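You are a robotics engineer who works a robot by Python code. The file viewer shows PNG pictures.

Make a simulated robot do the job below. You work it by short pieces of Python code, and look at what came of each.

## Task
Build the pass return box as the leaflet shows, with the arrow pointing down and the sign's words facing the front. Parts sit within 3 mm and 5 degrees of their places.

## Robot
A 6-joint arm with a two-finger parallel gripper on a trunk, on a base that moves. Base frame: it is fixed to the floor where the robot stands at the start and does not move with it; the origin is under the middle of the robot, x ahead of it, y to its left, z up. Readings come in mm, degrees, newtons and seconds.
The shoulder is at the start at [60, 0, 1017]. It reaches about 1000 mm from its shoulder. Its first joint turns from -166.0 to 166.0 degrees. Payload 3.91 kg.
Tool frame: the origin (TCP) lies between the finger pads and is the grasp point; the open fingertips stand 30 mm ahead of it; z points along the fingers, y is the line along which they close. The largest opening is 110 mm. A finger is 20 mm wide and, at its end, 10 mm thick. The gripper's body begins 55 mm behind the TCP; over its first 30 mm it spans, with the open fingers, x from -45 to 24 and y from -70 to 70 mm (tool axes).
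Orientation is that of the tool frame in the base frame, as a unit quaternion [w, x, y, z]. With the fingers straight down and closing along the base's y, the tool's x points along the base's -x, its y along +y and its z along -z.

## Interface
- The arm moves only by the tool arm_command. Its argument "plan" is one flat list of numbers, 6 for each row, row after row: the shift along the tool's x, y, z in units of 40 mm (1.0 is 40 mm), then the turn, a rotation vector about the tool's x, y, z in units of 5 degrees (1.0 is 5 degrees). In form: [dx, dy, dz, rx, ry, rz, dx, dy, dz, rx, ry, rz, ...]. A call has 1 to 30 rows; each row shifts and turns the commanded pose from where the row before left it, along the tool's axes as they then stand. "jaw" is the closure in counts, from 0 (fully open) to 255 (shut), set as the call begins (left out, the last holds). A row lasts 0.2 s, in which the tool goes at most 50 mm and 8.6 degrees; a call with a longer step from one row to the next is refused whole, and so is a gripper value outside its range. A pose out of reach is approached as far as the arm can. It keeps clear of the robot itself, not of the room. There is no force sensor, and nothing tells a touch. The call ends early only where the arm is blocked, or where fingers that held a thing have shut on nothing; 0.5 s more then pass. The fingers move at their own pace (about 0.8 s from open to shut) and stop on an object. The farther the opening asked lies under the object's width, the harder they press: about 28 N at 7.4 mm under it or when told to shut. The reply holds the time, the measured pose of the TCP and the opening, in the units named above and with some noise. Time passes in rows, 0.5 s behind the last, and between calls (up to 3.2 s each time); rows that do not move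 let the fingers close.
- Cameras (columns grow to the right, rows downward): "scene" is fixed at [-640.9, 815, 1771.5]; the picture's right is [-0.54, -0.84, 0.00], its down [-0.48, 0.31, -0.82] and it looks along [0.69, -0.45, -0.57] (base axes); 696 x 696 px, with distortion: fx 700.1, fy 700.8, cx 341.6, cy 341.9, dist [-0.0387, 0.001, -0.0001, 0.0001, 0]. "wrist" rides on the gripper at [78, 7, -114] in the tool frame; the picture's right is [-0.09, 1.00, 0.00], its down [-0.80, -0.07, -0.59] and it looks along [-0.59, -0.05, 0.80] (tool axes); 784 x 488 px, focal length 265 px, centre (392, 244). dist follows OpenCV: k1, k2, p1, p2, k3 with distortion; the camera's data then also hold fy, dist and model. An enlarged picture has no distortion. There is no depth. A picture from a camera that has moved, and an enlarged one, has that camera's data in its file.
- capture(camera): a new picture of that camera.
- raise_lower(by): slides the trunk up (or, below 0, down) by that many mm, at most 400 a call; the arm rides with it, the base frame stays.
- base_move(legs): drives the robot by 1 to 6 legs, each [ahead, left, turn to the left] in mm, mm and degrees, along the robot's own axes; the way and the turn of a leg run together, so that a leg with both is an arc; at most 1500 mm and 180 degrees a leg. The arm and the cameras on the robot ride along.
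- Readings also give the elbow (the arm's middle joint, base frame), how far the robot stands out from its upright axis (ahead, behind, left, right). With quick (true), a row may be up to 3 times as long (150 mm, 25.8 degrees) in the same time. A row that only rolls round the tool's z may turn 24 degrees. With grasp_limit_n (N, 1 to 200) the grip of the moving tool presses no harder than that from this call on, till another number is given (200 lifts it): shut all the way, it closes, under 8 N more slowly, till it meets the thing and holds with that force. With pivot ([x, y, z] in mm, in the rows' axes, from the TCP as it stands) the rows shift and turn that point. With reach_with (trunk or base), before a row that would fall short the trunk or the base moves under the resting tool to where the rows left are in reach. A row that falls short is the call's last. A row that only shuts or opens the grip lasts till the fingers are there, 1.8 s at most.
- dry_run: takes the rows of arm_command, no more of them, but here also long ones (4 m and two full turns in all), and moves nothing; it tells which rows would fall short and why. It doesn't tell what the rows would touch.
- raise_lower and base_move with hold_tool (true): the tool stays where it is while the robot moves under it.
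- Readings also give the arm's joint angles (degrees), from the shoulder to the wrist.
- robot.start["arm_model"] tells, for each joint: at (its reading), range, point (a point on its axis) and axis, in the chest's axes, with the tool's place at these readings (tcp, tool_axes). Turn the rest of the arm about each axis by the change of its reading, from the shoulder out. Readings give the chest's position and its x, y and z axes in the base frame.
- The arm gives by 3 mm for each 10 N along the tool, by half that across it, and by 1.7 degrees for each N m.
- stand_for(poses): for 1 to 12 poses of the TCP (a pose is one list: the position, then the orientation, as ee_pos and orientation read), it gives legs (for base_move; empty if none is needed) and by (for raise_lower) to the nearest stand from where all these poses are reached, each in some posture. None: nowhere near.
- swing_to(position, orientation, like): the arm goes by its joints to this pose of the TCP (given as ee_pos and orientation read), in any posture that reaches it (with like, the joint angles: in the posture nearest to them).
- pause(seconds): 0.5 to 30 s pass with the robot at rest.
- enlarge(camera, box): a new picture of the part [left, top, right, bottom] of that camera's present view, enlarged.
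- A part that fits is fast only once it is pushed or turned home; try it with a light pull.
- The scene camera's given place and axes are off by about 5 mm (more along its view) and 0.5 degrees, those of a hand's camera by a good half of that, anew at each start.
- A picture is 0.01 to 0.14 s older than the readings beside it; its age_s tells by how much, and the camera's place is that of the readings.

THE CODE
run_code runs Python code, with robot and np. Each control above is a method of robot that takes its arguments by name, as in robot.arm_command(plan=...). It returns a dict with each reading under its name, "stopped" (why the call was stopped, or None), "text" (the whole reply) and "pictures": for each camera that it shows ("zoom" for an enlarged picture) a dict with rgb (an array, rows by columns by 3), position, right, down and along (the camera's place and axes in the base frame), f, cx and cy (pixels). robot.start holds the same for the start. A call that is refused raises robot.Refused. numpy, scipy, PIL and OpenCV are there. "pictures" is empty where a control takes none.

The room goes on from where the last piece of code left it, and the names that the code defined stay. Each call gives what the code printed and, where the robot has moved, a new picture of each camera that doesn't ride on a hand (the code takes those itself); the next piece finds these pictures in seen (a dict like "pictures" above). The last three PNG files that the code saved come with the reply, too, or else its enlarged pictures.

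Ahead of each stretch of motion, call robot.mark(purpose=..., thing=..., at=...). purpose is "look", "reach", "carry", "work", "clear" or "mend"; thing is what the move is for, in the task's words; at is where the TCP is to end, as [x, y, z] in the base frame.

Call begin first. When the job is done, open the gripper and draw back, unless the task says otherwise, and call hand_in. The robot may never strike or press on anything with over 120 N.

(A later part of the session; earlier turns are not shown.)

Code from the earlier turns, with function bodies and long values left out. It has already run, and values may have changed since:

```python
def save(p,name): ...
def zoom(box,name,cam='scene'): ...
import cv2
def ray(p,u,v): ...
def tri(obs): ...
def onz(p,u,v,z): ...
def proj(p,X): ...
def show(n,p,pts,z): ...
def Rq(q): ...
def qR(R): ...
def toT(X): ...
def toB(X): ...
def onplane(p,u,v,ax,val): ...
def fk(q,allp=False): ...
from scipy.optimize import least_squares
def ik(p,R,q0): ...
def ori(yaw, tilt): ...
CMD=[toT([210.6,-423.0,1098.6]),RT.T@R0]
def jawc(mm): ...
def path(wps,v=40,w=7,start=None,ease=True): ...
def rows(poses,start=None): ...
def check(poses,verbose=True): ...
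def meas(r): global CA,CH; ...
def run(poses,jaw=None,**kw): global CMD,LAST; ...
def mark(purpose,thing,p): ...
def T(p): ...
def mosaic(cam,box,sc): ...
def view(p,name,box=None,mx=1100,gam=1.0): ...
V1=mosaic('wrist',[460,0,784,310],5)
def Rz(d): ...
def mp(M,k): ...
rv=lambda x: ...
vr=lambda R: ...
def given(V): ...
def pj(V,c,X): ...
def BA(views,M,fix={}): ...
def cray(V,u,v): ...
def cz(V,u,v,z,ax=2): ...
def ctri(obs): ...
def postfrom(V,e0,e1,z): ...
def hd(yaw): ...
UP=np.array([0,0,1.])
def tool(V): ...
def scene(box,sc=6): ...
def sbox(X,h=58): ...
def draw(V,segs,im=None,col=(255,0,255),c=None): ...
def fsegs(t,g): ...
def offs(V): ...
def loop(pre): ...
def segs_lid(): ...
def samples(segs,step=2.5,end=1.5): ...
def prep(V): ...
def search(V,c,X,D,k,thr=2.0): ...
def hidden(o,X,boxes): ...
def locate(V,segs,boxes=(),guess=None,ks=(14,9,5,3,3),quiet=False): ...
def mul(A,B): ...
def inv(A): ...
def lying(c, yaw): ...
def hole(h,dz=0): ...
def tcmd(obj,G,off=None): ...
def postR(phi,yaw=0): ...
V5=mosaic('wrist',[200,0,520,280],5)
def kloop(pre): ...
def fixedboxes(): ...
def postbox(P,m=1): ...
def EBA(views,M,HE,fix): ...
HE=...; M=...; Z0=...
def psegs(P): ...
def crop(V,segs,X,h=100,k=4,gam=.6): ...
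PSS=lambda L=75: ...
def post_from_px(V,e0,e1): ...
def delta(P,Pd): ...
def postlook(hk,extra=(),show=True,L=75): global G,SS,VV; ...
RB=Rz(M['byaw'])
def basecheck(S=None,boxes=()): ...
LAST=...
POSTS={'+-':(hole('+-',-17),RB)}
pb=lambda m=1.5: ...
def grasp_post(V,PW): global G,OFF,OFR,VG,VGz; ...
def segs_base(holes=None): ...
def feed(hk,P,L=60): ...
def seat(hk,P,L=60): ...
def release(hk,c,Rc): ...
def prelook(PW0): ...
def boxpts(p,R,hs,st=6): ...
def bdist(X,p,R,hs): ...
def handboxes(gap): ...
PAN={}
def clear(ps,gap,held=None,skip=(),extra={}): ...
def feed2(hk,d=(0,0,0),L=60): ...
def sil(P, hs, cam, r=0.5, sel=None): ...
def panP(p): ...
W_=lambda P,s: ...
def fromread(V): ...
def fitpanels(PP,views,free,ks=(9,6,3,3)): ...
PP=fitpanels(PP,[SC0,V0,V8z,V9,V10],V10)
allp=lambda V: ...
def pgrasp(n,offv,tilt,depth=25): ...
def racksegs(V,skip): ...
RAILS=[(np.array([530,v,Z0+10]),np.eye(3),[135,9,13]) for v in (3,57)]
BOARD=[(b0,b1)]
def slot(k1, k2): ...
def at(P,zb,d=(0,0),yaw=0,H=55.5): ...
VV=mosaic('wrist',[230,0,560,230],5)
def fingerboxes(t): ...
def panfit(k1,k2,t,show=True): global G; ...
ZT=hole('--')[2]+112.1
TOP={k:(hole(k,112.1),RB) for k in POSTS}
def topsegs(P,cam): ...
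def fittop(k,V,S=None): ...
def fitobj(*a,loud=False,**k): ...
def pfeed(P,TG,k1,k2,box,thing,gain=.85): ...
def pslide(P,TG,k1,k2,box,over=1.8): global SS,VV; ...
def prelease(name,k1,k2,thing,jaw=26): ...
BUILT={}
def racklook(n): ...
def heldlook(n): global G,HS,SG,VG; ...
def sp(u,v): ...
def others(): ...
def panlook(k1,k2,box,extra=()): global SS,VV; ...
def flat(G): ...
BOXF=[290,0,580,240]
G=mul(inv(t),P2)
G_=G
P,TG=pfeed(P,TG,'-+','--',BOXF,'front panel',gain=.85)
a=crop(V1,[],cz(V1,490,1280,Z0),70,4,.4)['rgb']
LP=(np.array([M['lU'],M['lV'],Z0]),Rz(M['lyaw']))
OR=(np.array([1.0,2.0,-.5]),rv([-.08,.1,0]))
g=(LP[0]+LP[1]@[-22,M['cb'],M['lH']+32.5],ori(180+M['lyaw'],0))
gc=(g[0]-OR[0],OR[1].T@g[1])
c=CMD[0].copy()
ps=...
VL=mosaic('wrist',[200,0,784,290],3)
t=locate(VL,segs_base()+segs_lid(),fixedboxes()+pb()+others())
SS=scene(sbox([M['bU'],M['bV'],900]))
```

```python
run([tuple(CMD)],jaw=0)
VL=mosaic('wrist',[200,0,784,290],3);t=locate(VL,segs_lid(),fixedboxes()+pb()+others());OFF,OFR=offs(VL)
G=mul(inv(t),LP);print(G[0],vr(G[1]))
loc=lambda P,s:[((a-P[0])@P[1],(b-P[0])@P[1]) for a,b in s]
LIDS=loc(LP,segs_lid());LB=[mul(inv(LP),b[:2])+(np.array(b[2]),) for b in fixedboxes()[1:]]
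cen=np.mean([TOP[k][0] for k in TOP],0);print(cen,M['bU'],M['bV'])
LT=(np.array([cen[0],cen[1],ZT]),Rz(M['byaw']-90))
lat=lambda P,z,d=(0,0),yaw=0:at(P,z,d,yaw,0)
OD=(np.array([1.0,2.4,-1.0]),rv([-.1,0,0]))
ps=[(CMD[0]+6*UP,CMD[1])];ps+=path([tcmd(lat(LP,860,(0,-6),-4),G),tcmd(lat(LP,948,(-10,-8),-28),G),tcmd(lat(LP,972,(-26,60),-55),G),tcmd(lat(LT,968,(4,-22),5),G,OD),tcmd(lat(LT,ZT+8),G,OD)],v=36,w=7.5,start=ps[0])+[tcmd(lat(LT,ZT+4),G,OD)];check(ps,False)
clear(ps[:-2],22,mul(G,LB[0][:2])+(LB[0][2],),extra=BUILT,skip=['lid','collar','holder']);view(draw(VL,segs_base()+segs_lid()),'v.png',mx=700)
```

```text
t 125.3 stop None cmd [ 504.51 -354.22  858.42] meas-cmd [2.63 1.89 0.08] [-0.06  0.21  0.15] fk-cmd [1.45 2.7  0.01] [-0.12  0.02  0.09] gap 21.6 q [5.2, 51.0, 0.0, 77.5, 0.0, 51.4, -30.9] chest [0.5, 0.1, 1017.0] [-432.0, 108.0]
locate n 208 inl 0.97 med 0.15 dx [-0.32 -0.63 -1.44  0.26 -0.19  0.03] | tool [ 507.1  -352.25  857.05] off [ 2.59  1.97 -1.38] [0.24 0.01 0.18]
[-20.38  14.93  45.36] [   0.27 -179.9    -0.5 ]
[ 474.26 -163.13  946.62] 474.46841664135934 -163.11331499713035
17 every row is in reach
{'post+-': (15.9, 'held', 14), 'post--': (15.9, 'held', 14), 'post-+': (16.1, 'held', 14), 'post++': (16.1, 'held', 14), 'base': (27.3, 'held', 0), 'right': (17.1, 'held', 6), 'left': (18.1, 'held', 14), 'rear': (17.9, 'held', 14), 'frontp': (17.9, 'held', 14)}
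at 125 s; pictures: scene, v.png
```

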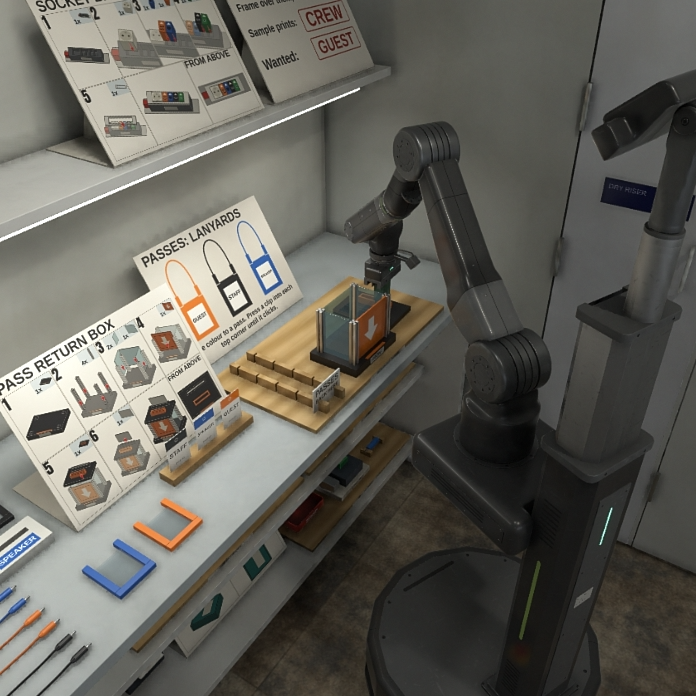

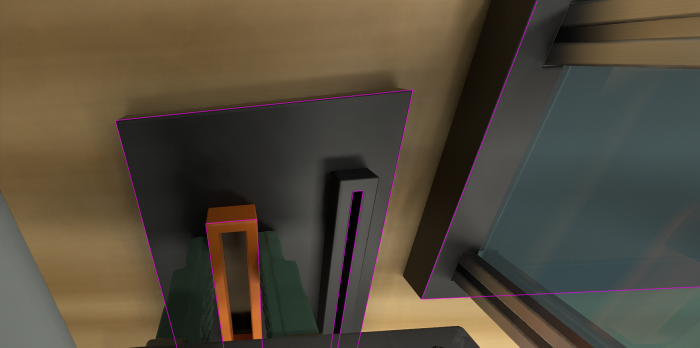

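```python
mark('carry','lid',ps[-1][0]-14*UP);run(ps)
def lidlook(ks=(8,5,3)):
    global VV,SS,G
    VV=mosaic('wrist',[200,0,700,290],4);SS=scene(sbox([M['bU'],M['bV'],925]));t=fromread(VV);P=mul(t,G)
    lb=[mul(P,b[:2])+(b[2]+1,) for b in LB]
    psil=sum([W_(B,[q for q,kk in zip(*sil(B,[8,8,54],VV['c'][0],.7)) if kk[0]==2]) for B in [((TOP[k][0]+hole(k))/2,RB) for k in ('-+','++')]],[])
    t=locate(VV,segs_base()+psil+BOARD+racksegs(VV,None),lb+[postbox(Q,-.7) for Q in POSTS.values()]+fixedboxes()[:1]);P=mul(t,G);print('prior',P[0]-LT[0],vr(P[1]@LT[1].T))
    B=(P[0]+P[1][:,2]*M['lH']/2,P[1]);ss=loc(P,W_(B,sil(B,[M['la']+.1,M['lb']+.1,M['lH']/2+.1],SS['c'][0])[0]))+LIDS[4:8]
    P1=fitobj(P,[(VV,LIDS)],sig=(.4,.4,.4,.5,.5,.3),ks=ks,about=(-20,-15,23),boxes=[mul(P,b[:2])+(b[2]-.1,) for b in LB[1:]]);print('wrist',P1[0]-LT[0],vr(P1[1]@LT[1].T))
    P=fitobj(P,[(VV,LIDS),(SS,ss)],sig=(.4,.4,.4,.5,.5,.3),ks=ks,about=(-20,-15,23),boxes=[mul(t,b[:2])+(b[2]+2,) for b in handboxes(22).values() if b[2][0]!=19]+[mul(P,b[:2])+(b[2]-.1,) for b in LB[1:]],loud=True);G=mul(inv(t),P);print('lid-goal',P[0]-LT[0],vr(P[1]@LT[1].T))
    a=draw(VV,W_(P,LIDS)+segs_base()[:4]+psil);b=draw(SS,W_(P,ss));k=696/a.shape[0]
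    view(np.hstack([cv2.resize(a,(int(a.shape[1]*k),696),interpolation=cv2.INTER_AREA),b]),'v.png',mx=1900);return P
P=lidlook()
```

```text
t 129.0 stop None cmd [ 458.16 -145.02  996.87] meas-cmd [ 1.33  2.83 -1.87] [-0.1   0.26  0.04] fk-cmd [ 0.43  3.13 -1.22] [-0.18  0.25  0.02] gap 21.6 q [-16.8, 24.5, 0.0, 96.6, -0.2, 58.8, 83.1] chest [0.2, 0.6, 1017.7] [-432.0, 108.0]
locate n 78 inl 0.95 med 0.13 dx [-0.65  1.47 -0.35 -0.43 -0.   -0.07] | tool [ 459.78 -140.87  995.44] off [ 1.63  4.15 -1.43] [-0.51  0.23 -0.06]
prior [0.42 1.4  3.66] [-0.41  0.23 -0.06]
wrist [0.42 1.35 3.77] [-0.5   0.26 -0.08]
fit dx [-0.01  0.01  0.18 -0.02  0.03 -0.06] sd [0.04 0.05 0.09 0.09 0.09 0.05] [[0.1, -0.4, -0.2, 0.5, 0.3, -0.2, -0.0, 1.7, 0.5], [0.6, -1.1, 0.2, -1.6, -1.4, -1.3, -0.9, -0.4, 0.7, -0.1]]
lid-goal [0.38 1.39 3.84] [-0.43  0.26 -0.12]
at 129 s; pictures: scene, v.png
```

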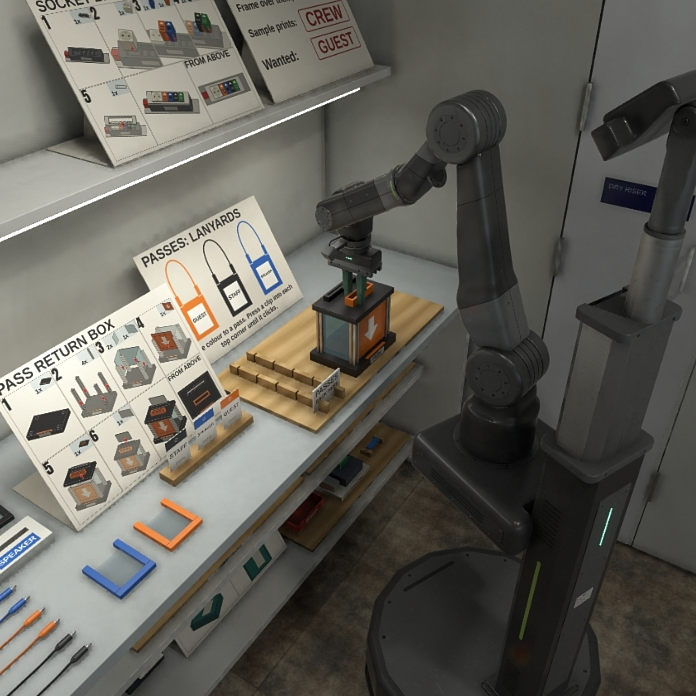

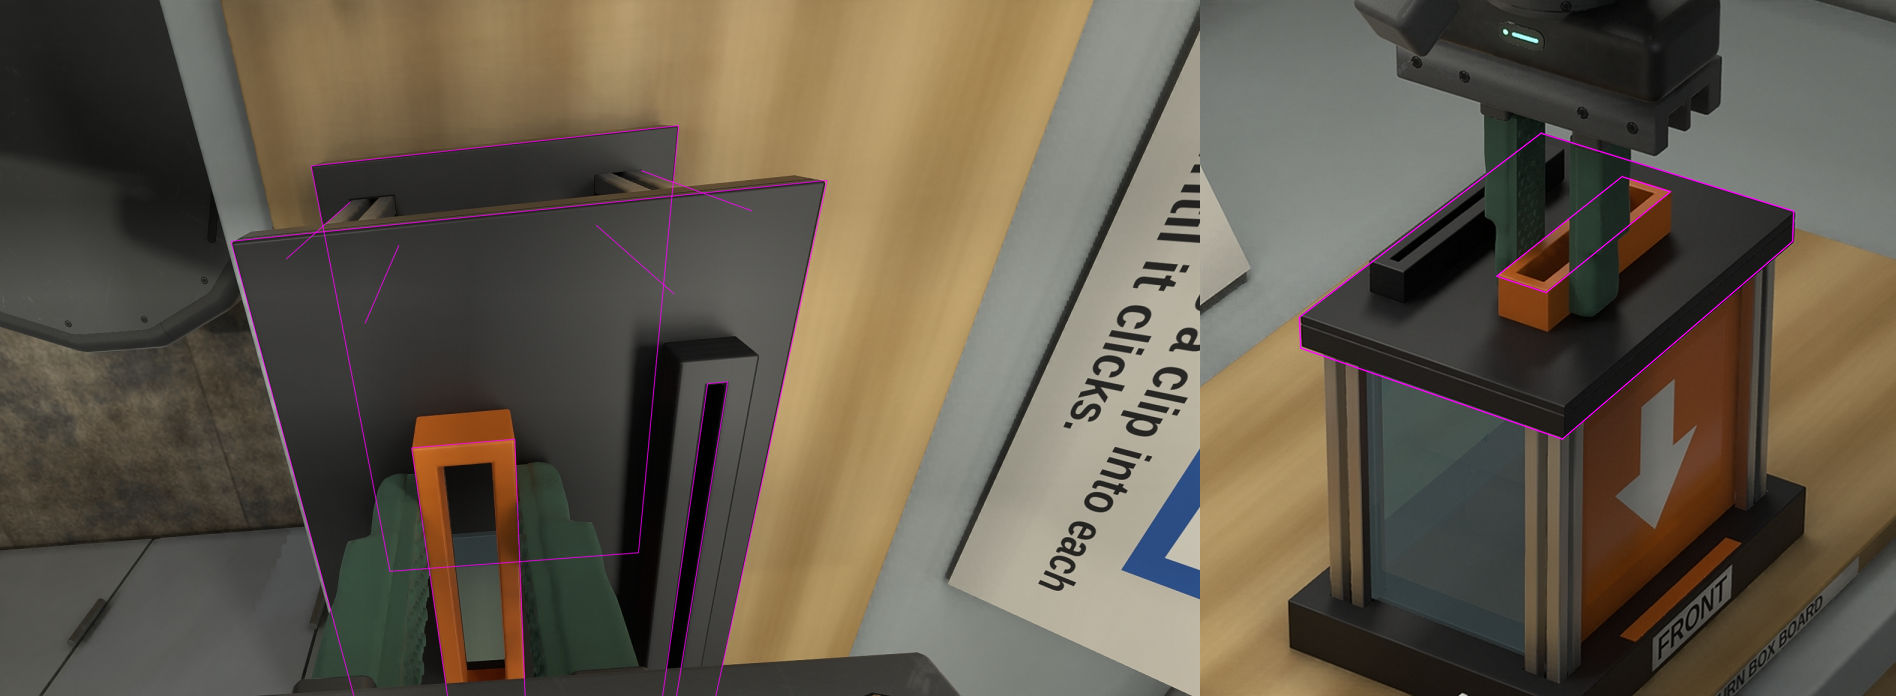

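```python
def joint(V,S,G0,world,wocc,lw,ls,socc,about,sigG=(.3,.3,.3,.3,.3,.2),ks=(6,4,3),locc=()):
    t0=fromread(V);ab=np.array(about,float)
    def un(x):
        t=(t0[0]+x[:3],rv(x[3:6])@t0[1]);Gx=mul(G0,(ab+x[6:9]-rv(x[9:])@ab,rv(x[9:])));return t,Gx,mul(t,Gx),(t[0]+t[1]@HE[0],t[1]@HE[1])
    x=np.zeros(12);sig=np.r_[[.55]*3,[.09]*3,sigG];I3=(np.zeros(3),np.eye(3))
    for k in ks:
        t,Gx,P,c=un(x);ob=[]
        for kind,segs,occ in ((0,world,wocc(t,P)),(1,lw,[mul(P,b[:2])+(b[2],) for b in locc]),(2,ls,socc(t,P)+[mul(P,b[:2])+(b[2],) for b in locc])):
            X,D,I=samples([(np.array(a,float),np.array(b,float)) for a,b in segs]);Q=P if kind else I3;W=S if kind==2 else V;cc=S['c'] if kind==2 else c
            Xw=Q[0]+X@Q[1].T;e,n,ok=search(W,cc,Xw,D@Q[1].T,k if kind<2 else max(2.5,k*.7));ok&=~hidden(cc[0],Xw,occ)
            cnt=np.bincount(I[ok],minlength=len(segs));ob.append((kind,W,X[ok],e[ok],n[ok],np.sqrt(1.5/np.maximum(cnt[I[ok]],4)),I[ok]))
        def rs(x):
            t,Gx,P,c=un(x);return [((pj(W,S['c'] if kind==2 else c,P[0]+X@P[1].T if kind else X)-e)*n).sum(1) for kind,W,X,e,n,w,I in ob]
        s=least_squares(lambda x:np.concatenate([np.sign(r)*1.5*np.sqrt(np.log1p(r*r/2.25))*o[5]/.7 for r,o in zip(rs(x),ob)]+[x/sig]),x);x=s.x
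    print('x',x,[[round(float(np.median(r[o[6]==i])),1) for i in np.unique(o[6])] for r,o in zip(rs(x),ob)])
    t,Gx,P,V['c']=un(x);o=offs(V);print('off',o[0],vr(o[1]));return t,Gx,P
def lidlook(new=True):
    global VV,SS,G
    if new: VV=mosaic('wrist',[200,0,700,290],4);SS=scene(sbox([M['bU'],M['bV'],925]))
    t=fromread(VV);P=mul(t,G)
    B=(P[0]+P[1][:,2]*M['lH']/2,P[1]);ss=loc(P,W_(B,sil(B,[M['la']+.1,M['lb']+.1,M['lH']/2],SS['c'][0])[0]))+LIDS[4:8]
    t,G,P=joint(VV,SS,G,segs_base()+BOARD,lambda t,P:[mul(P,b[:2])+(b[2]+1.5,) for b in LB]+pb(),LIDS,ss,lambda t,P:[mul(t,b[:2])+(b[2]+2,) for b in handboxes(22).values()],(-20,-15,23),locc=[(b[0],b[1],b[2]-.1) for b in LB[1:]])
    print('lid-goal',P[0]-LT[0],vr(P[1]@LT[1].T))
    a=draw(VV,W_(P,LIDS)+segs_base()[:4])[:,300:1500];b=draw(SS,W_(P,ss));k=696/a.shape[0]
    view(np.hstack([cv2.resize(a,(int(a.shape[1]*k),696),interpolation=cv2.INTER_AREA),b]),'v.png',mx=1200);return P
P=lidlook(False)
```

```text
x [-0.68 -0.46  0.03 -0.04 -0.01 -0.06  0.01  0.02  0.    0.01 -0.17  0.01] [[0.3, 0.0, 0.5], [0.2, -0.5, -0.0, 0.1, 0.4, -0.1, -0.4, 1.5, 0.7], [0.8, -1.0, -0.1, 0.1, -0.6, 0.0, 0.4, -0.1, 0.3, -0.6]]
off [ 1.69  3.06 -1.65] [-0.13  0.23 -0.05]
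lid-goal [0.48 0.53 3.54] [-0.22  0.25 -0.09]
at 129 s; pictures: v.png
```

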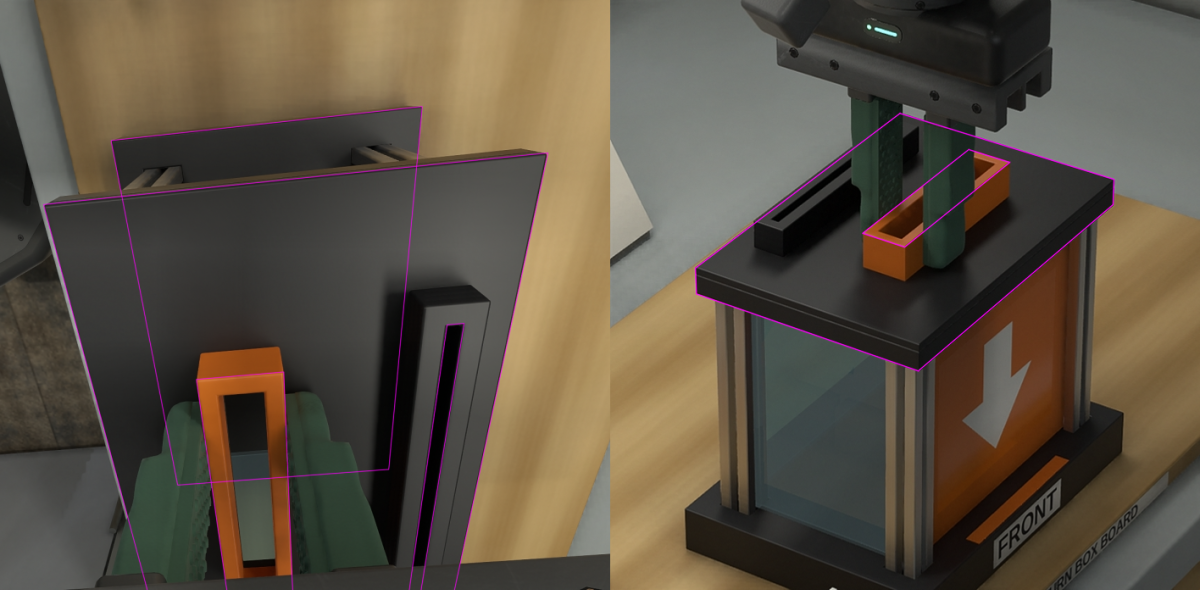

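```python
c=CMD[0]+[-.4,-.55,-3.54];Rc=CMD[1];mark('work','lid',c-10*UP)
run([(c+1.2*UP,Rc),(c-.5*UP,Rc),(c-2.5*UP,Rc),(c-4.5*UP,Rc)])
P=lidlook()
```

```text
t 130.3 stop None cmd [ 457.76 -145.57  988.83] meas-cmd [ 1.42  2.43 -1.53] [-0.1   0.26  0.04] fk-cmd [ 0.59  2.26 -0.7 ] [-0.18  0.25  0.02] gap 21.6 q [-16.6, 25.2, 0.0, 97.1, -0.2, 57.6, 82.9] chest [0.1, 0.6, 1017.7] [-432.0, 108.0]
x [ 0.11  0.47 -0.2  -0.01 -0.01 -0.04  0.01  0.   -0.03  0.03  0.02  0.02] [[0.1, 0.0, 0.2], [0.1, -0.5, 0.1, 0.1, 0.5, -0.1, -0.5, 1.5, 0.7], [0.8, -0.9, -0.0, 0.2, -0.4, 0.2, 0.4, 0.0, 0.1, -0.6]]
off [ 2.14  2.83 -1.42] [-0.15  0.21  0.02]
lid-goal [ 0.58 -0.24 -4.29] [-0.23  0.21 -0.01]
at 130 s; pictures: scene, v.png
```

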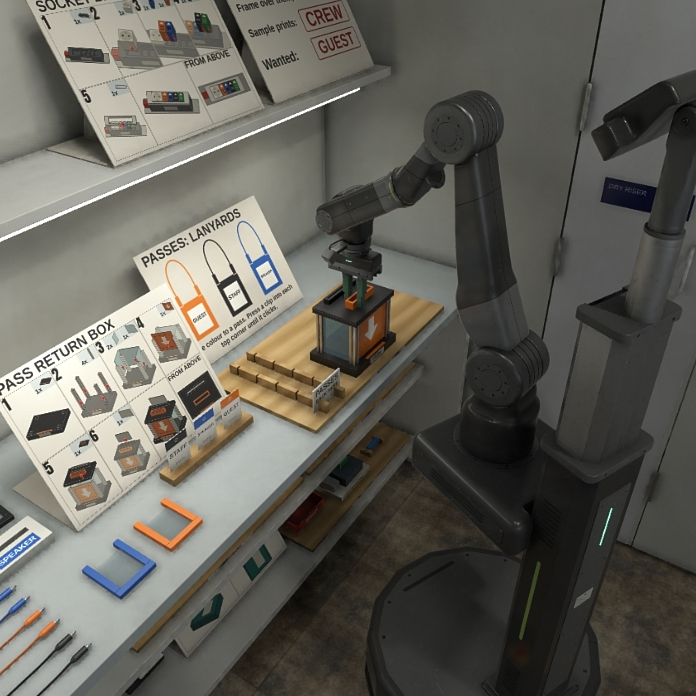

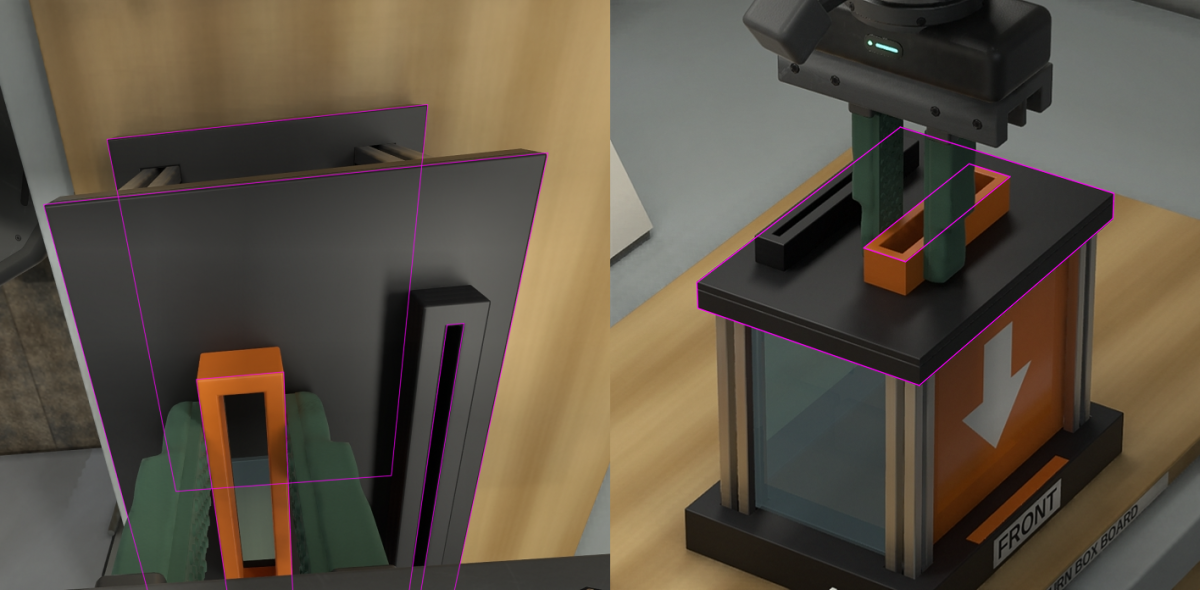

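```python
c=CMD[0]+[-.4,.1,4.29];Rc=CMD[1]
run([(c-7.5*UP,Rc),(c-10.5*UP,Rc),(c-14*UP,Rc),(c-17.5*UP,Rc)])
P=lidlook()
```

```text
t 131.3 stop None cmd [ 457.36 -145.47  975.62] meas-cmd [1.63 3.62 8.28] [ 0.06  0.22 -0.11] fk-cmd [1.64 2.25 6.18] [0.08 0.32 0.06] gap 21.6 q [-16.5, 25.9, 0.0, 97.3, 0.1, 56.8, 82.6] chest [-0.2, 0.9, 1017.5] [-432.0, 108.0]
x [-0.45 -1.12 -0.92 -0.07 -0.05 -0.03  0.01 -0.01 -0.03 -0.06  0.05  0.02] [[0.8, 0.2, 0.4], [0.2, -0.4, 0.0, 0.2, 0.6, -0.0, -0.5, 1.7, 0.5], [0.4, -1.0, 0.1, -0.0, -0.2, -0.3, 0.3, -0.0, 0.2, -0.5]]
off [1.57 2.67 7.07] [-0.02  0.15 -0.07]
lid-goal [-0.4  -0.2  -9.09] [-0.05  0.2  -0.07]
at 131 s; pictures: scene, v.png
```

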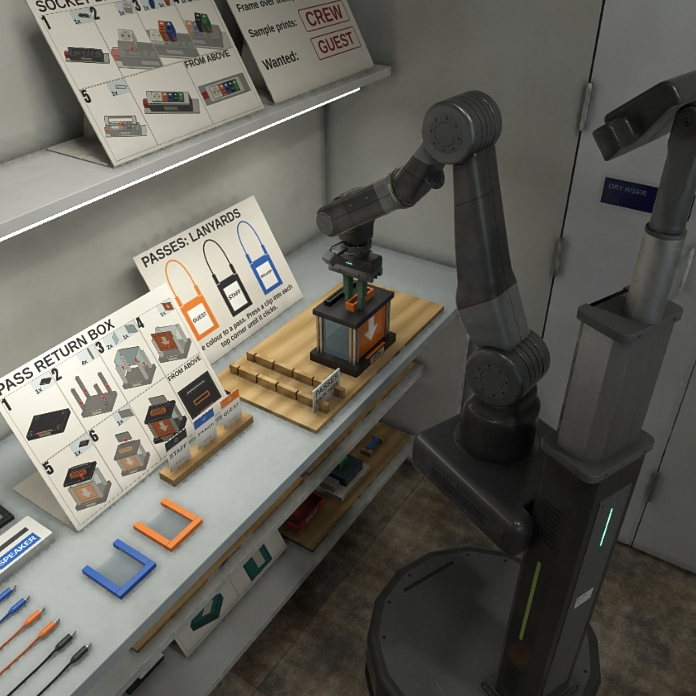

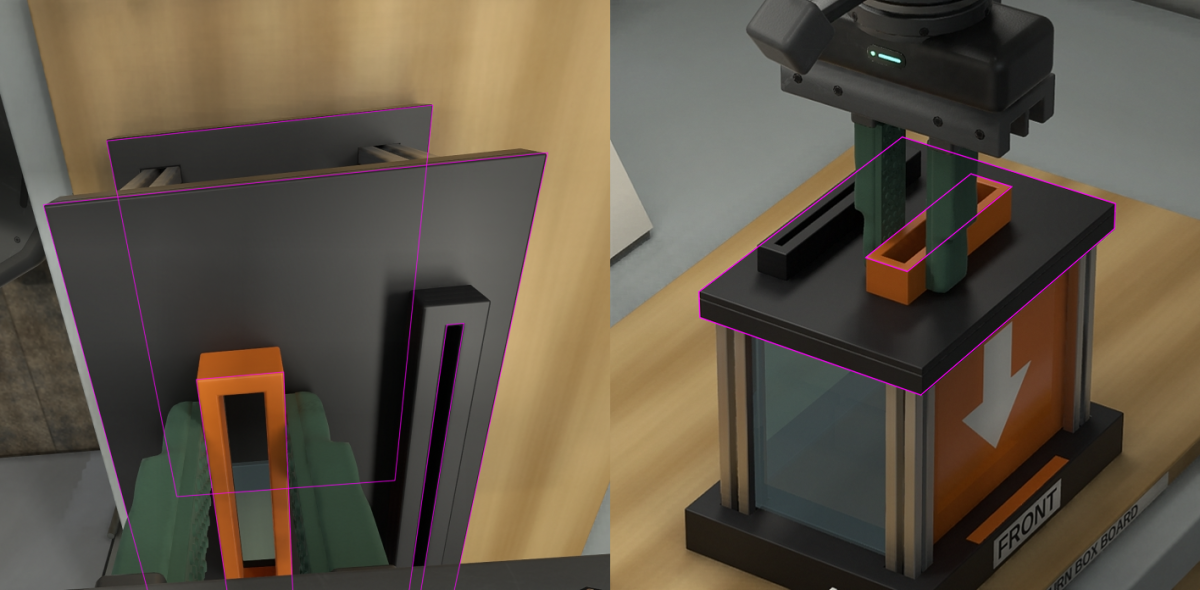

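```python
print('rim',cz(V5,502,456,mp(M,'l-+')[1],1)[2]-Z0)
for tilt,off in [(-10,12),(-14,8),(-14,4),(-10,8),(-18,0)]:
    R=ori(90,tilt);cam=(R@HE[0],R@HE[1]);print(tilt,off,[pj(dict(f=265.2,cx=392,cy=244),cam,[0,off+v,-74])[1].round(1) for v in (56,50,-50)])
LID=P
mark('clear','lid',CMD[0]+50*UP);run([(c-10*UP,Rc)]);run([tuple(CMD)],jaw=40)
M.update(lU=LID[0][0],lV=LID[0][1],lyaw=vr(LID[1])[2]);_fb=fixedboxes
def fixedboxes(): return _fb()[:1]+[mul(LID,b[:2])+(b[2],) for b in LB]
def segs_lid(): return W_(LID,LIDS)
view(SS,'s.png',mx=200)
```

```text
rim 9.913881243794322
-10 12 [47.0, 60.6, 206.2]
-14 8 [46.6, 60.3, 202.9]
-14 4 [55.8, 69.0, 206.5]
-10 8 [56.2, 69.2, 210.0]
-18 0 [56.0, 69.2, 202.6]
t 132.0 stop None cmd [ 457.36 -145.47  983.12] meas-cmd [1.97 3.9  0.98] [-0.    0.32 -0.11] fk-cmd [0.53 2.53 0.09] [-0.1   0.24  0.07] gap 21.6 q [-16.6, 25.6, 0.0, 97.5, -0.1, 56.8, 82.8] chest [1.3, 1.0, 1017.0] [-432.0, 108.0]
t 132.7 stop None cmd [ 457.36 -145.47  983.12] meas-cmd [ 2.5   3.12 -1.62] [-0.    0.32 -0.11] fk-cmd [ 1.24  2.43 -0.15] [-0.1   0.24 -0.03] gap 40.5 q [-16.6, 25.7, 0.0, 97.4, -0.1, 56.8, 82.9] chest [1.3, 1.0, 1017.2] [-432.0, 108.0]
at 133 s; pictures: scene, s.png
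```

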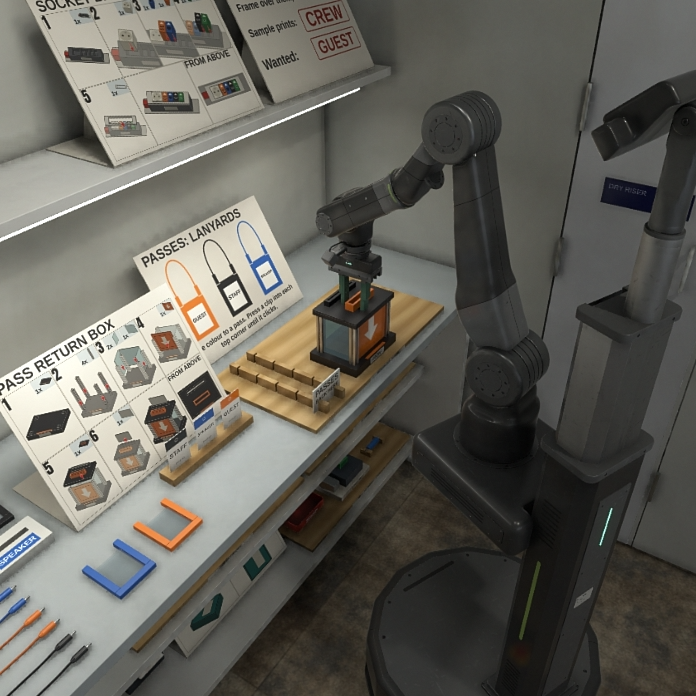

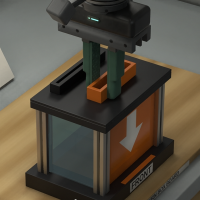

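```python
OR=(np.array([1.6,3.0,-1.2]),rv([-.25,.1,.1]));PP['sign'][4]=50;PP['sign'][5]=60
g=pgrasp('sign',18,-14,depth=21);gc=(g[0]-OR[0],OR[1].T@g[1]);c=CMD[0].copy()
ps=path([(c+[0,14,30],CMD[1]),(c+[-14,75,32],ori(90,-6)),(gc[0]+[4,-14,95],ori(90,-12)),(gc[0]+[0,0,32],gc[1]),gc],v=40,w=8);check(ps,False);clear(ps,36,extra=BUILT)
mark('reach','sign',g[0]);run(ps,jaw=34)
def signlook(G0,sigG=(1.5,1.5,1.5,.4,.4,.4),ks=(12,7,4,3),box=[200,0,700,290]):
    global VV,SS,G
    VV=mosaic('wrist',box,5);t=fromread(VV);P=mul(t,G0);SS=scene(sbox(P[0]))
    sw=sil(P,HS,VV['c'][0])[0];ss=sil(P,HS,SS['c'][0])[0]
    t,G,P=joint(VV,SS,G0,segs_base()+segs_lid()+BOARD,lambda t,P:[P+(HS+1.2,)]+[(p,R,h-.1) for p,R,h in fixedboxes()]+pb()+list(BUILT.values()),sw,ss,lambda t,P:[mul(t,b[:2])+(b[2]+2,) for b in handboxes(LAST['finger_gap']).values()]+RAILS+fixedboxes(),(0,-18,18),sigG=sigG,ks=ks)
    return t,P,sw,ss
def fixedboxes(): return [(p,R,np.array(h)) for p,R,h in _fb()[:1]]+[mul(LID,b[:2])+(b[2],) for b in LB]
PS,HS=panP(PP['sign'])
t,P,sw,ss=signlook(mul(inv(g),PS));print('sign',P[0]-PS[0],vr(P[1]@PS[1].T),'G',G[0],np.degrees(G[1][:,0]))
view(np.hstack([cv2.resize(draw(VV,W_(P,sw)+segs_base()+BOARD)[:,600:1400],(384,696),interpolation=cv2.INTER_AREA),draw(SS,W_(P,ss))]),'v.png')
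```

```text
9 every row is in reach
{'post-+': (36.5, 'f2', 1), 'sign': (14.9, 'f1', 7), 'lid': (20.8, 'f2', 0), 'collar': (6.5, 'f1', 0), 'holder': (16.3, 'f1', 0), 'left': (39.2, 'f2', 1), 'rear': (39.2, 'f1', 0), 'frontp': (26.5, 'f2', 0)}
t 135.6 stop None cmd [419.13  11.32 882.  ] meas-cmd [ 2.05  3.12 -0.5 ] [-0.27  0.11  0.04] fk-cmd [ 0.72  2.12 -0.19] [-0.24  0.05 -0.05] gap 34.5 q [-46.8, 34.5, 0.0, 113.3, -20.4, 39.6, 130.0] chest [0.4, 1.1, 1017.3] [-432.0, 108.0]
x [-0.04 -0.64 -0.04 -0.06 -0.04 -0.13 -0.75 -0.32 -0.9   0.11  0.07  0.15] [[-0.9, -0.1, -0.2, -1.6], [0.1, -0.0, -0.1, 0.1, 0.2, 0.1], [-0.4, 0.3, -0.0, -0.1]]
off [ 2.6   2.65 -0.74] [-0.29  0.01 -0.13]
sign [ 0.32 -0.65 -0.42] [ 0.07 -0.03 -0.08] G [26.83 -0.81 34.4 ] [ 0.16 57.3   0.03]
at 136 s; pictures: scene, v.png
```

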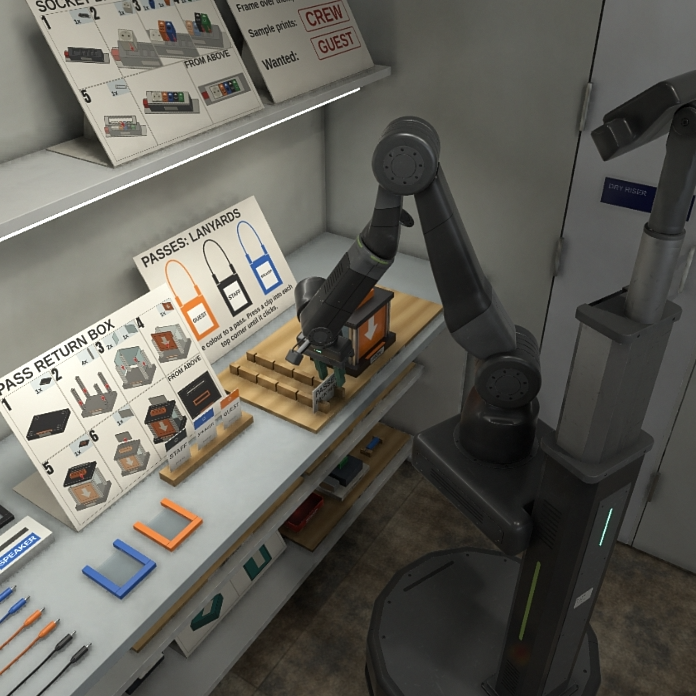

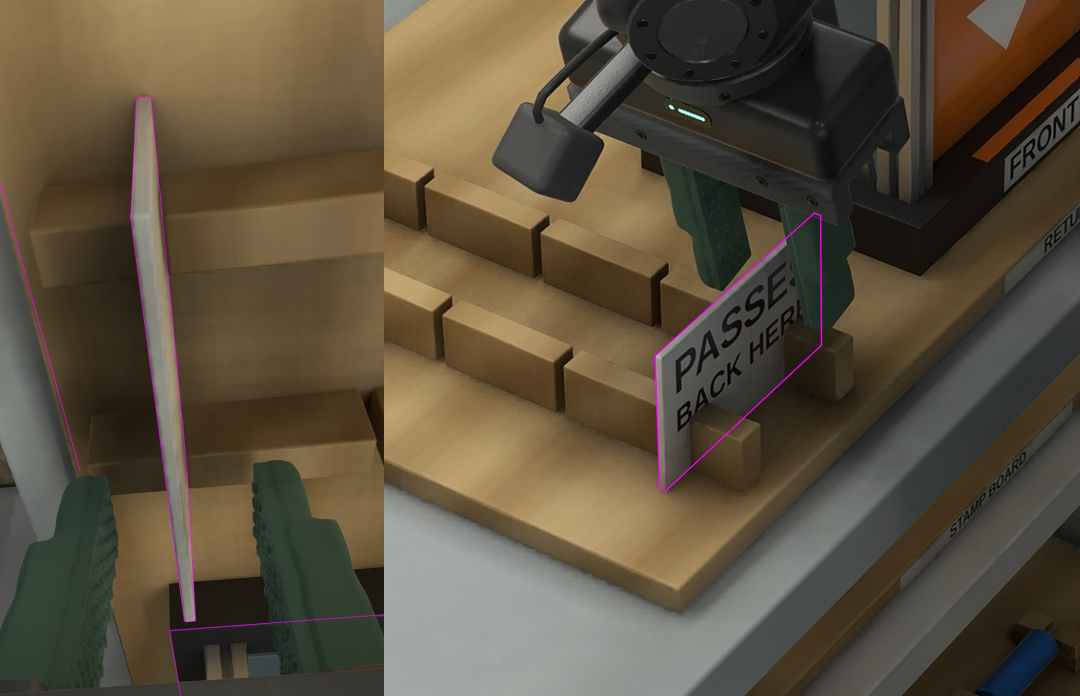

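```python
c=(CMD[0]+[-.6,0,0],CMD[1]);run([c,c,c],jaw=0)
t,PW,sw,ss=signlook(flat(G),sigG=(.3,.4,.4,.3,.3,.3),ks=(7,4,3));print('G',G[0],np.degrees(G[1][:,0]));OFF,OFR=offs(VV);del PAN['sign']
def holder():
    return LID[0]+LID[1]@[0,M['ob'],M['oH']],LID[1]@Rz(90)
HT=holder();sat=lambda P,z,d=(0,0):at(P,z,d,0,30);ZH=HT[0][2];G0=flat(G)
OD=(np.array([1.6,2.5,-1.2]),rv([-.1,0.05,0]))
ps=[(CMD[0]+6*UP,CMD[1])];ps+=path([tcmd(sat(PW,Z0+40),G),tcmd(sat(PW,950,(22,-8)),G),tcmd(sat(PW,992,(52,-65)),G),tcmd(sat(HT,ZH+20,(-6,18)),G0,OD),tcmd(sat(HT,ZH+6),G0,OD)],v=38,w=8,start=ps[0])+[tcmd(sat(HT,ZH+2.5),G0,OD)];check(ps,False)
clear(ps[:-2],3,(G[0],G[1],HS),extra=BUILT);view(draw(SS,W_(PW,ss)),'s.png',mx=400)
```

```text
t 136.8 stop None cmd [418.53  11.32 882.  ] meas-cmd [1.26 3.19 0.4 ] [-0.31 -0.04  0.06] fk-cmd [ 0.36  1.63 -0.05] [-0.26  0.02 -0.04] gap 2.0 q [-46.8, 34.4, 0.0, 113.5, -20.5, 39.5, 130.1] chest [0.4, 1.1, 1017.3] [-432.0, 108.0]
x [ 0.56 -0.61 -1.11 -0.01  0.01 -0.15 -0.01  0.17 -0.13 -0.03 -0.06  0.07] [[0.3, 0.4, -0.7], [-0.0, -0.1, -0.0, -0.2], [-0.4, 0.3, 0.1, 0.1, 0.6]]
off [ 2.3   2.41 -0.63] [-0.33 -0.05 -0.11]
G [27.02 -0.02 34.49] [ 0.05 57.3  -0.07]
13 every row is in reach
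{'post+-': (39.9, 'held', 10), 'post++': (35.1, 'held', 10), 'lid': (31.2, 'held', 10), 'collar': (26.4, 'held', 7), 'holder': (17.3, 'held', 10), 'left': (38.3, 'held', 10), 'rear': (37.9, 'held', 10)}
at 137 s; pictures: scene, s.png
```

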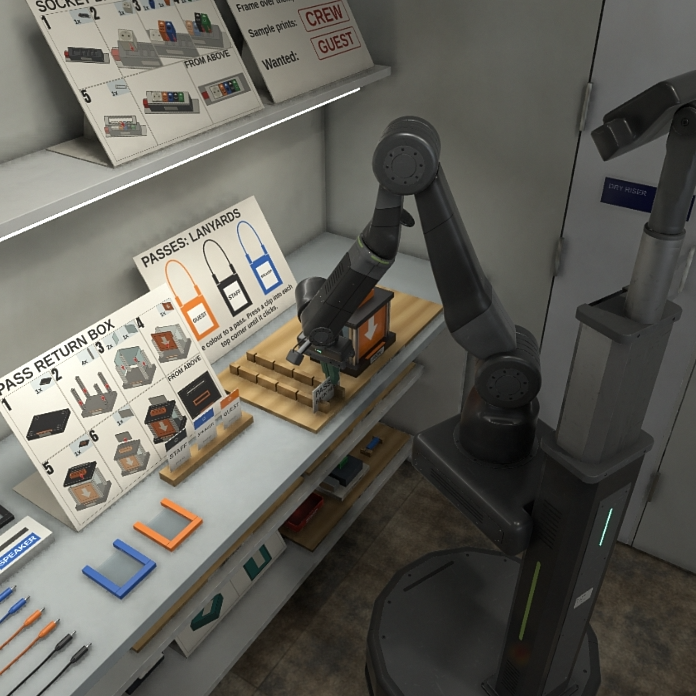

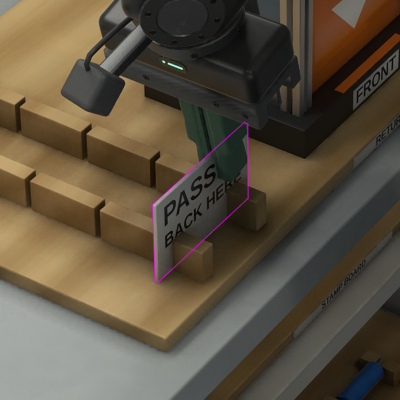

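```python
mark('carry','sign',ps[-1][0]-16*UP);run(ps);G=G0
def signslot(inside=False):
    global VV,SS,G
    VV=mosaic('wrist',[190,0,470,250],6);t=fromread(VV);P=mul(t,G);SS=scene(sbox(HT[0]))
    t=locate(VV,segs_lid(),[P+(HS+1.0,)]+[(p,R,h-.1) for p,R,h in fixedboxes()],ks=(20,12,6,4,3));P=mul(t,G)
    t=locate(VV,segs_lid(),[P+(HS+.6,)]+[(p,R,h-.1) for p,R,h in fixedboxes()],guess=t,ks=(4,3));P=mul(t,G);print('prior',(P[0]-30*P[1][:,2]-HT[0])@HT[1])
    sw=sil(P,HS,VV['c'][0])[0];P=fitobj(P,[(VV,sw)],sig=(.3,.3,.2,.2,.3,.3),ks=(5,3),about=(0,-18,18),boxes=fixedboxes(),loud=True)
    for s in (1,-1): print('corner',(P[0]+P[1]@[0,50*s,-30]-HT[0])@HT[1]-[0,50*s,0])
    print('rot',vr(HT[1].T@P[1]));ss=sil(P,HS,SS['c'][0])[0]
    bot=[((x,-50,-30),(x,50,-30)) for x in (1.5,-1.5)]+[((-1.5,y,-30),(1.5,y,-30)) for y in (50,-50)]
    ims=[crop(VV,W_(P,bot)+segs_lid(),HT[0]+HT[1]@[0,48*s,0],90,2,.6)['rgb'] for s in (1,-1)]+[crop(SS,W_(P,ss)+segs_lid(),HT[0]+HT[1]@[0,48*s,0],45,4,.6)['rgb'] for s in (1,-1)]
    view(np.hstack(ims),'v.png',mx=1500);view(draw(VV,segs_lid()),'w.png',mx=800,gam=.8);return P
P=signslot()
```

```text
t 140.3 stop None cmd [ 510.33 -183.89 1038.71] meas-cmd [ 1.05  2.62 -1.11] [-0.44  0.11 -0.12] fk-cmd [-0.87  2.37 -1.1 ] [-0.35  0.08 -0.16] gap 2.0 q [-18.6, 27.5, 0.0, 88.3, -16.0, 64.1, 92.2] chest [0.8, 0.6, 1017.3] [-432.0, 108.0]
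locate n 222 inl 0.88 med 0.39 dx [-1.16  1.51 -0.34 -0.5  -0.03  0.1 ] | tool [ 510.43 -180.2  1037.48] off [ 0.1   3.69 -1.23] [-0.91  0.06 -0.  ]
locate n 222 inl 0.87 med 0.36 dx [-0.01  0.01 -0.   -0.   -0.    0.  ] | tool [ 510.43 -180.19 1037.48] off [ 0.1   3.7  -1.23] [-0.91  0.06  0.  ]
prior [-1.63  0.17  2.22]
fit dx [ 0.    0.05 -0.   -0.01  0.01  0.05] sd [0.06 0.11 0.2  0.17 0.06 0.06] [[0.1, -0.2, -0.0, -0.2]]
corner [-1.69  0.21  1.49]
corner [-1.61  0.22  2.93]
rot [-0.82  0.01  0.05]
at 140 s; pictures: scene, v.png, w.png
```

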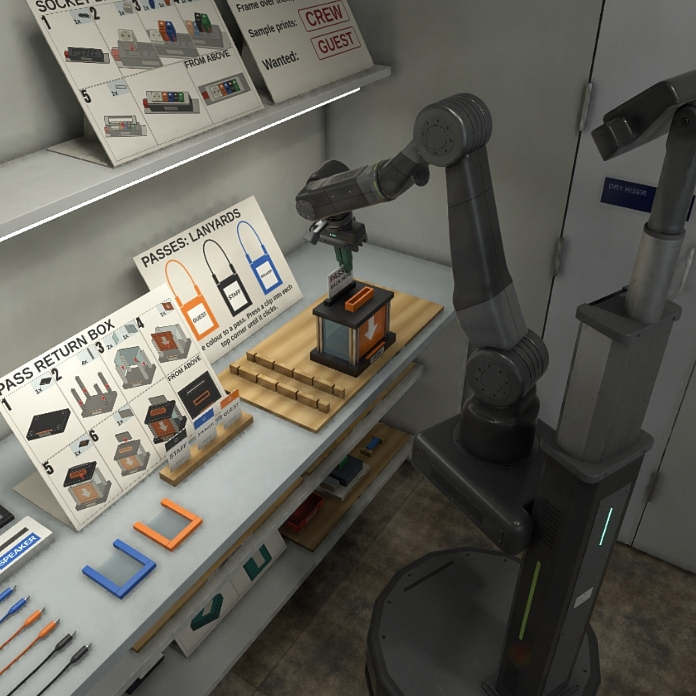

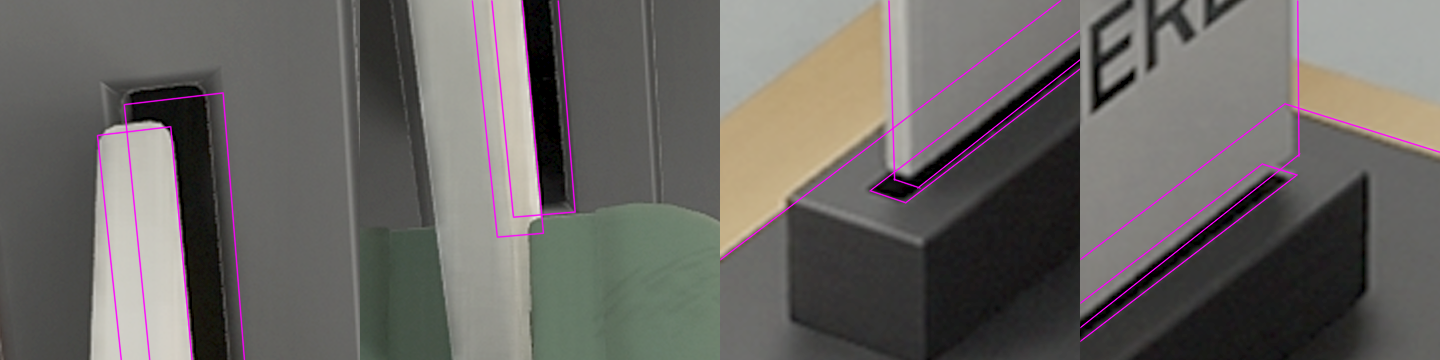

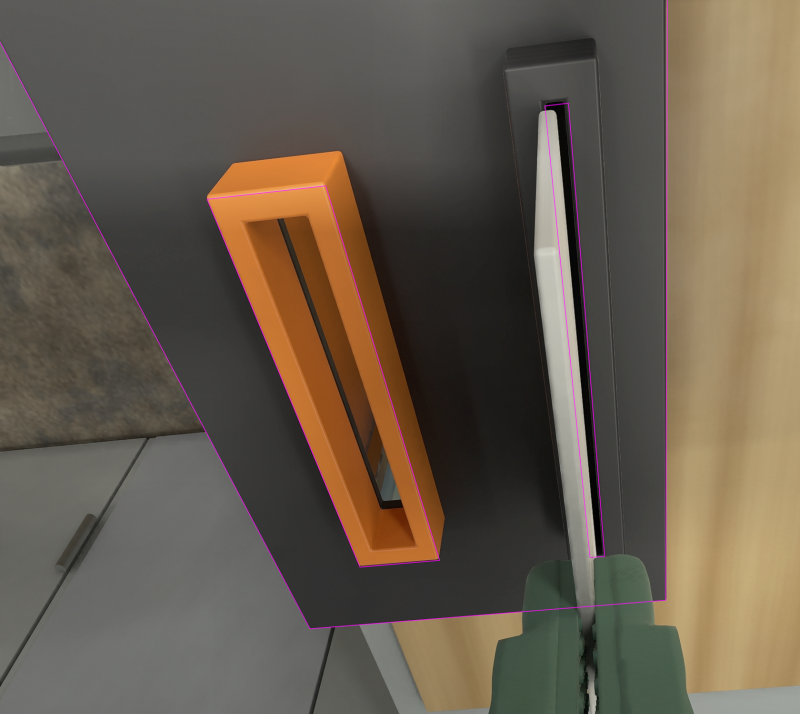

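```python
def signfit():
    global G
    t=fromread(VV);P=mul(t,G);sw=sil(P,HS,VV['c'][0])[0];ss=sil(P,HS,SS['c'][0])[0]
    t,G,P=joint(VV,SS,G,segs_lid()[:8],lambda t,P:[P+(HS+1.,)]+[(p,R,h-.1) for p,R,h in fixedboxes()],sw,ss,lambda t,P:[mul(t,b[:2])+(b[2]+2,) for b in handboxes(3).values()]+fixedboxes(),(0,-18,18),sigG=(.2,.4,.3,.15,.2,.2),ks=(20,10,5,3))
    for s in (1,-1): print('corner',(P[0]+P[1]@[0,50*s,-30]-HT[0])@HT[1]-[0,50*s,0])
    print('rot',vr(HT[1].T@P[1]));return P
def topview(P,name='v.png'):
    ims=[]
    for y0 in (49,0,-47):
        k=40;xs=(np.arange(400)-200)/k;ys=y0-(np.arange(400)-200)/k;X=HT[0]+np.stack(list(np.meshgrid(xs,ys))+[np.full((400,400),-.6)],-1)@HT[1].T
        q=pj(VV,VV['c'],X).astype(np.float32);im=cv2.remap(VV['rgb'],q[...,0],q[...,1],cv2.INTER_CUBIC);im=(255*(im/255.)**.6).astype(np.uint8)
        for v in range(-4,5): cv2.line(im,(200+v*k,390),(200+v*k,399),(255,255,0),1);cv2.line(im,(390,200+v*k),(399,200+v*k),(255,255,0),1)
        pts=[]
        for x,y in ((-1.5,50),(1.5,50),(1.5,-50),(-1.5,-50)):
            W=P[0]+P[1]@[x,y,-29.5];o=(VV['c'][0]-HT[0])@HT[1];w=(W-HT[0])@HT[1];w=o+(w-o)*(-.6-o[2])/(w[2]-o[2]);pts.append([200+w[0]*k,200-(w[1]-y0)*k])
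        cv2.polylines(im,[np.round(np.array(pts)*16).astype(np.int32)],True,(255,0,255),1,cv2.LINE_AA,4);ims.append(im)
    view(np.hstack(ims),name,mx=1200)
P=signfit();topview(P)
```

```text
x [-0.65  0.5   1.06 -0.19  0.01  0.01 -0.    0.39  0.19  0.09 -0.01  0.  ] [[1.8, -0.9, 1.2, -0.6, 0.6, -1.9, 0.5], [0.0, -0.0, 0.1, -0.0], [-0.2, -0.1, -0.1, 0.1, 0.3]]
off [ 0.37  3.46 -0.75] [-0.6   0.1  -0.09]
corner [-1.31  0.78  2.66]
corner [-1.46  0.78  3.37]
rot [-0.41  0.04 -0.09]
at 140 s; pictures: v.png
```

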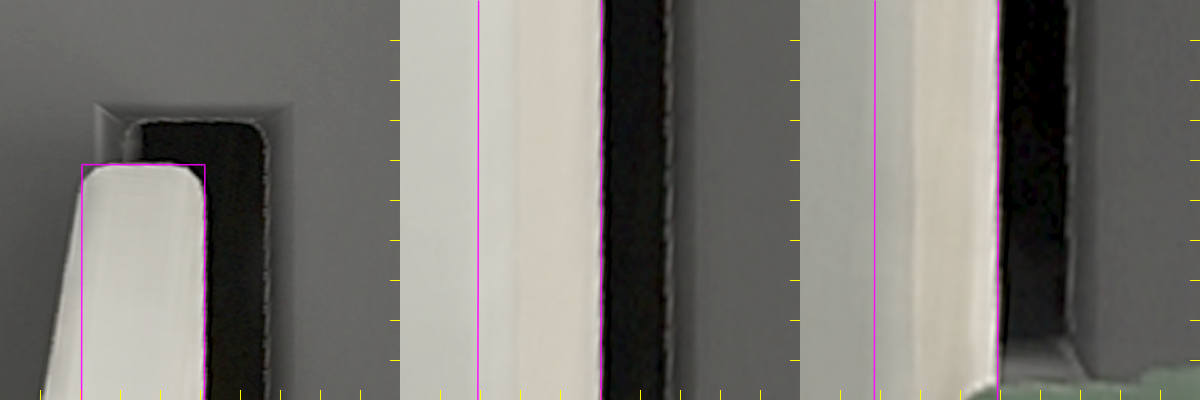

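```python
bc=P[0]-30*P[1][:,2];Rr=rv([.3,0,.06])
run([(bc+Rr@(CMD[0]-bc)+[1.1,-.45,-1.3],Rr@CMD[1])])
def signlook2():
    global VV,SS
    VV=mosaic('wrist',[190,0,470,250],6);SS=scene(sbox(HT[0]));P=signfit();topview(P);return P
P=signlook2()
```

```text
t 140.9 stop None cmd [ 511.45 -184.71 1037.3 ] meas-cmd [ 0.72  0.79 -2.4 ] [-0.05  0.13 -0.21] fk-cmd [-0.5   1.96  0.  ] [ 0.04  0.03 -0.11] gap 2.0 q [-18.2, 27.7, 0.0, 87.8, -15.2, 64.2, 91.3] chest [1.6, 0.3, 1016.8] [-432.0, 108.0]
x [-0.6   0.82  1.08 -0.03  0.02 -0.01  0.03  0.1   0.28 -0.02  0.01  0.01] [[0.3, -0.3, 0.5, 0.1, 0.9, 0.1, -0.2], [-0.3, 0.2, 0.2, -0.0], [0.7, -0.2, -0.5, 1.5, 1.7]]
off [ 0.75  2.07 -0.58] [-0.03  0.12 -0.14]
corner [ 0.18 -0.29  2.71]
corner [ 0.07 -0.29  1.94]
rot [ 0.44  0.07 -0.06]
at 141 s; pictures: scene, v.png
```

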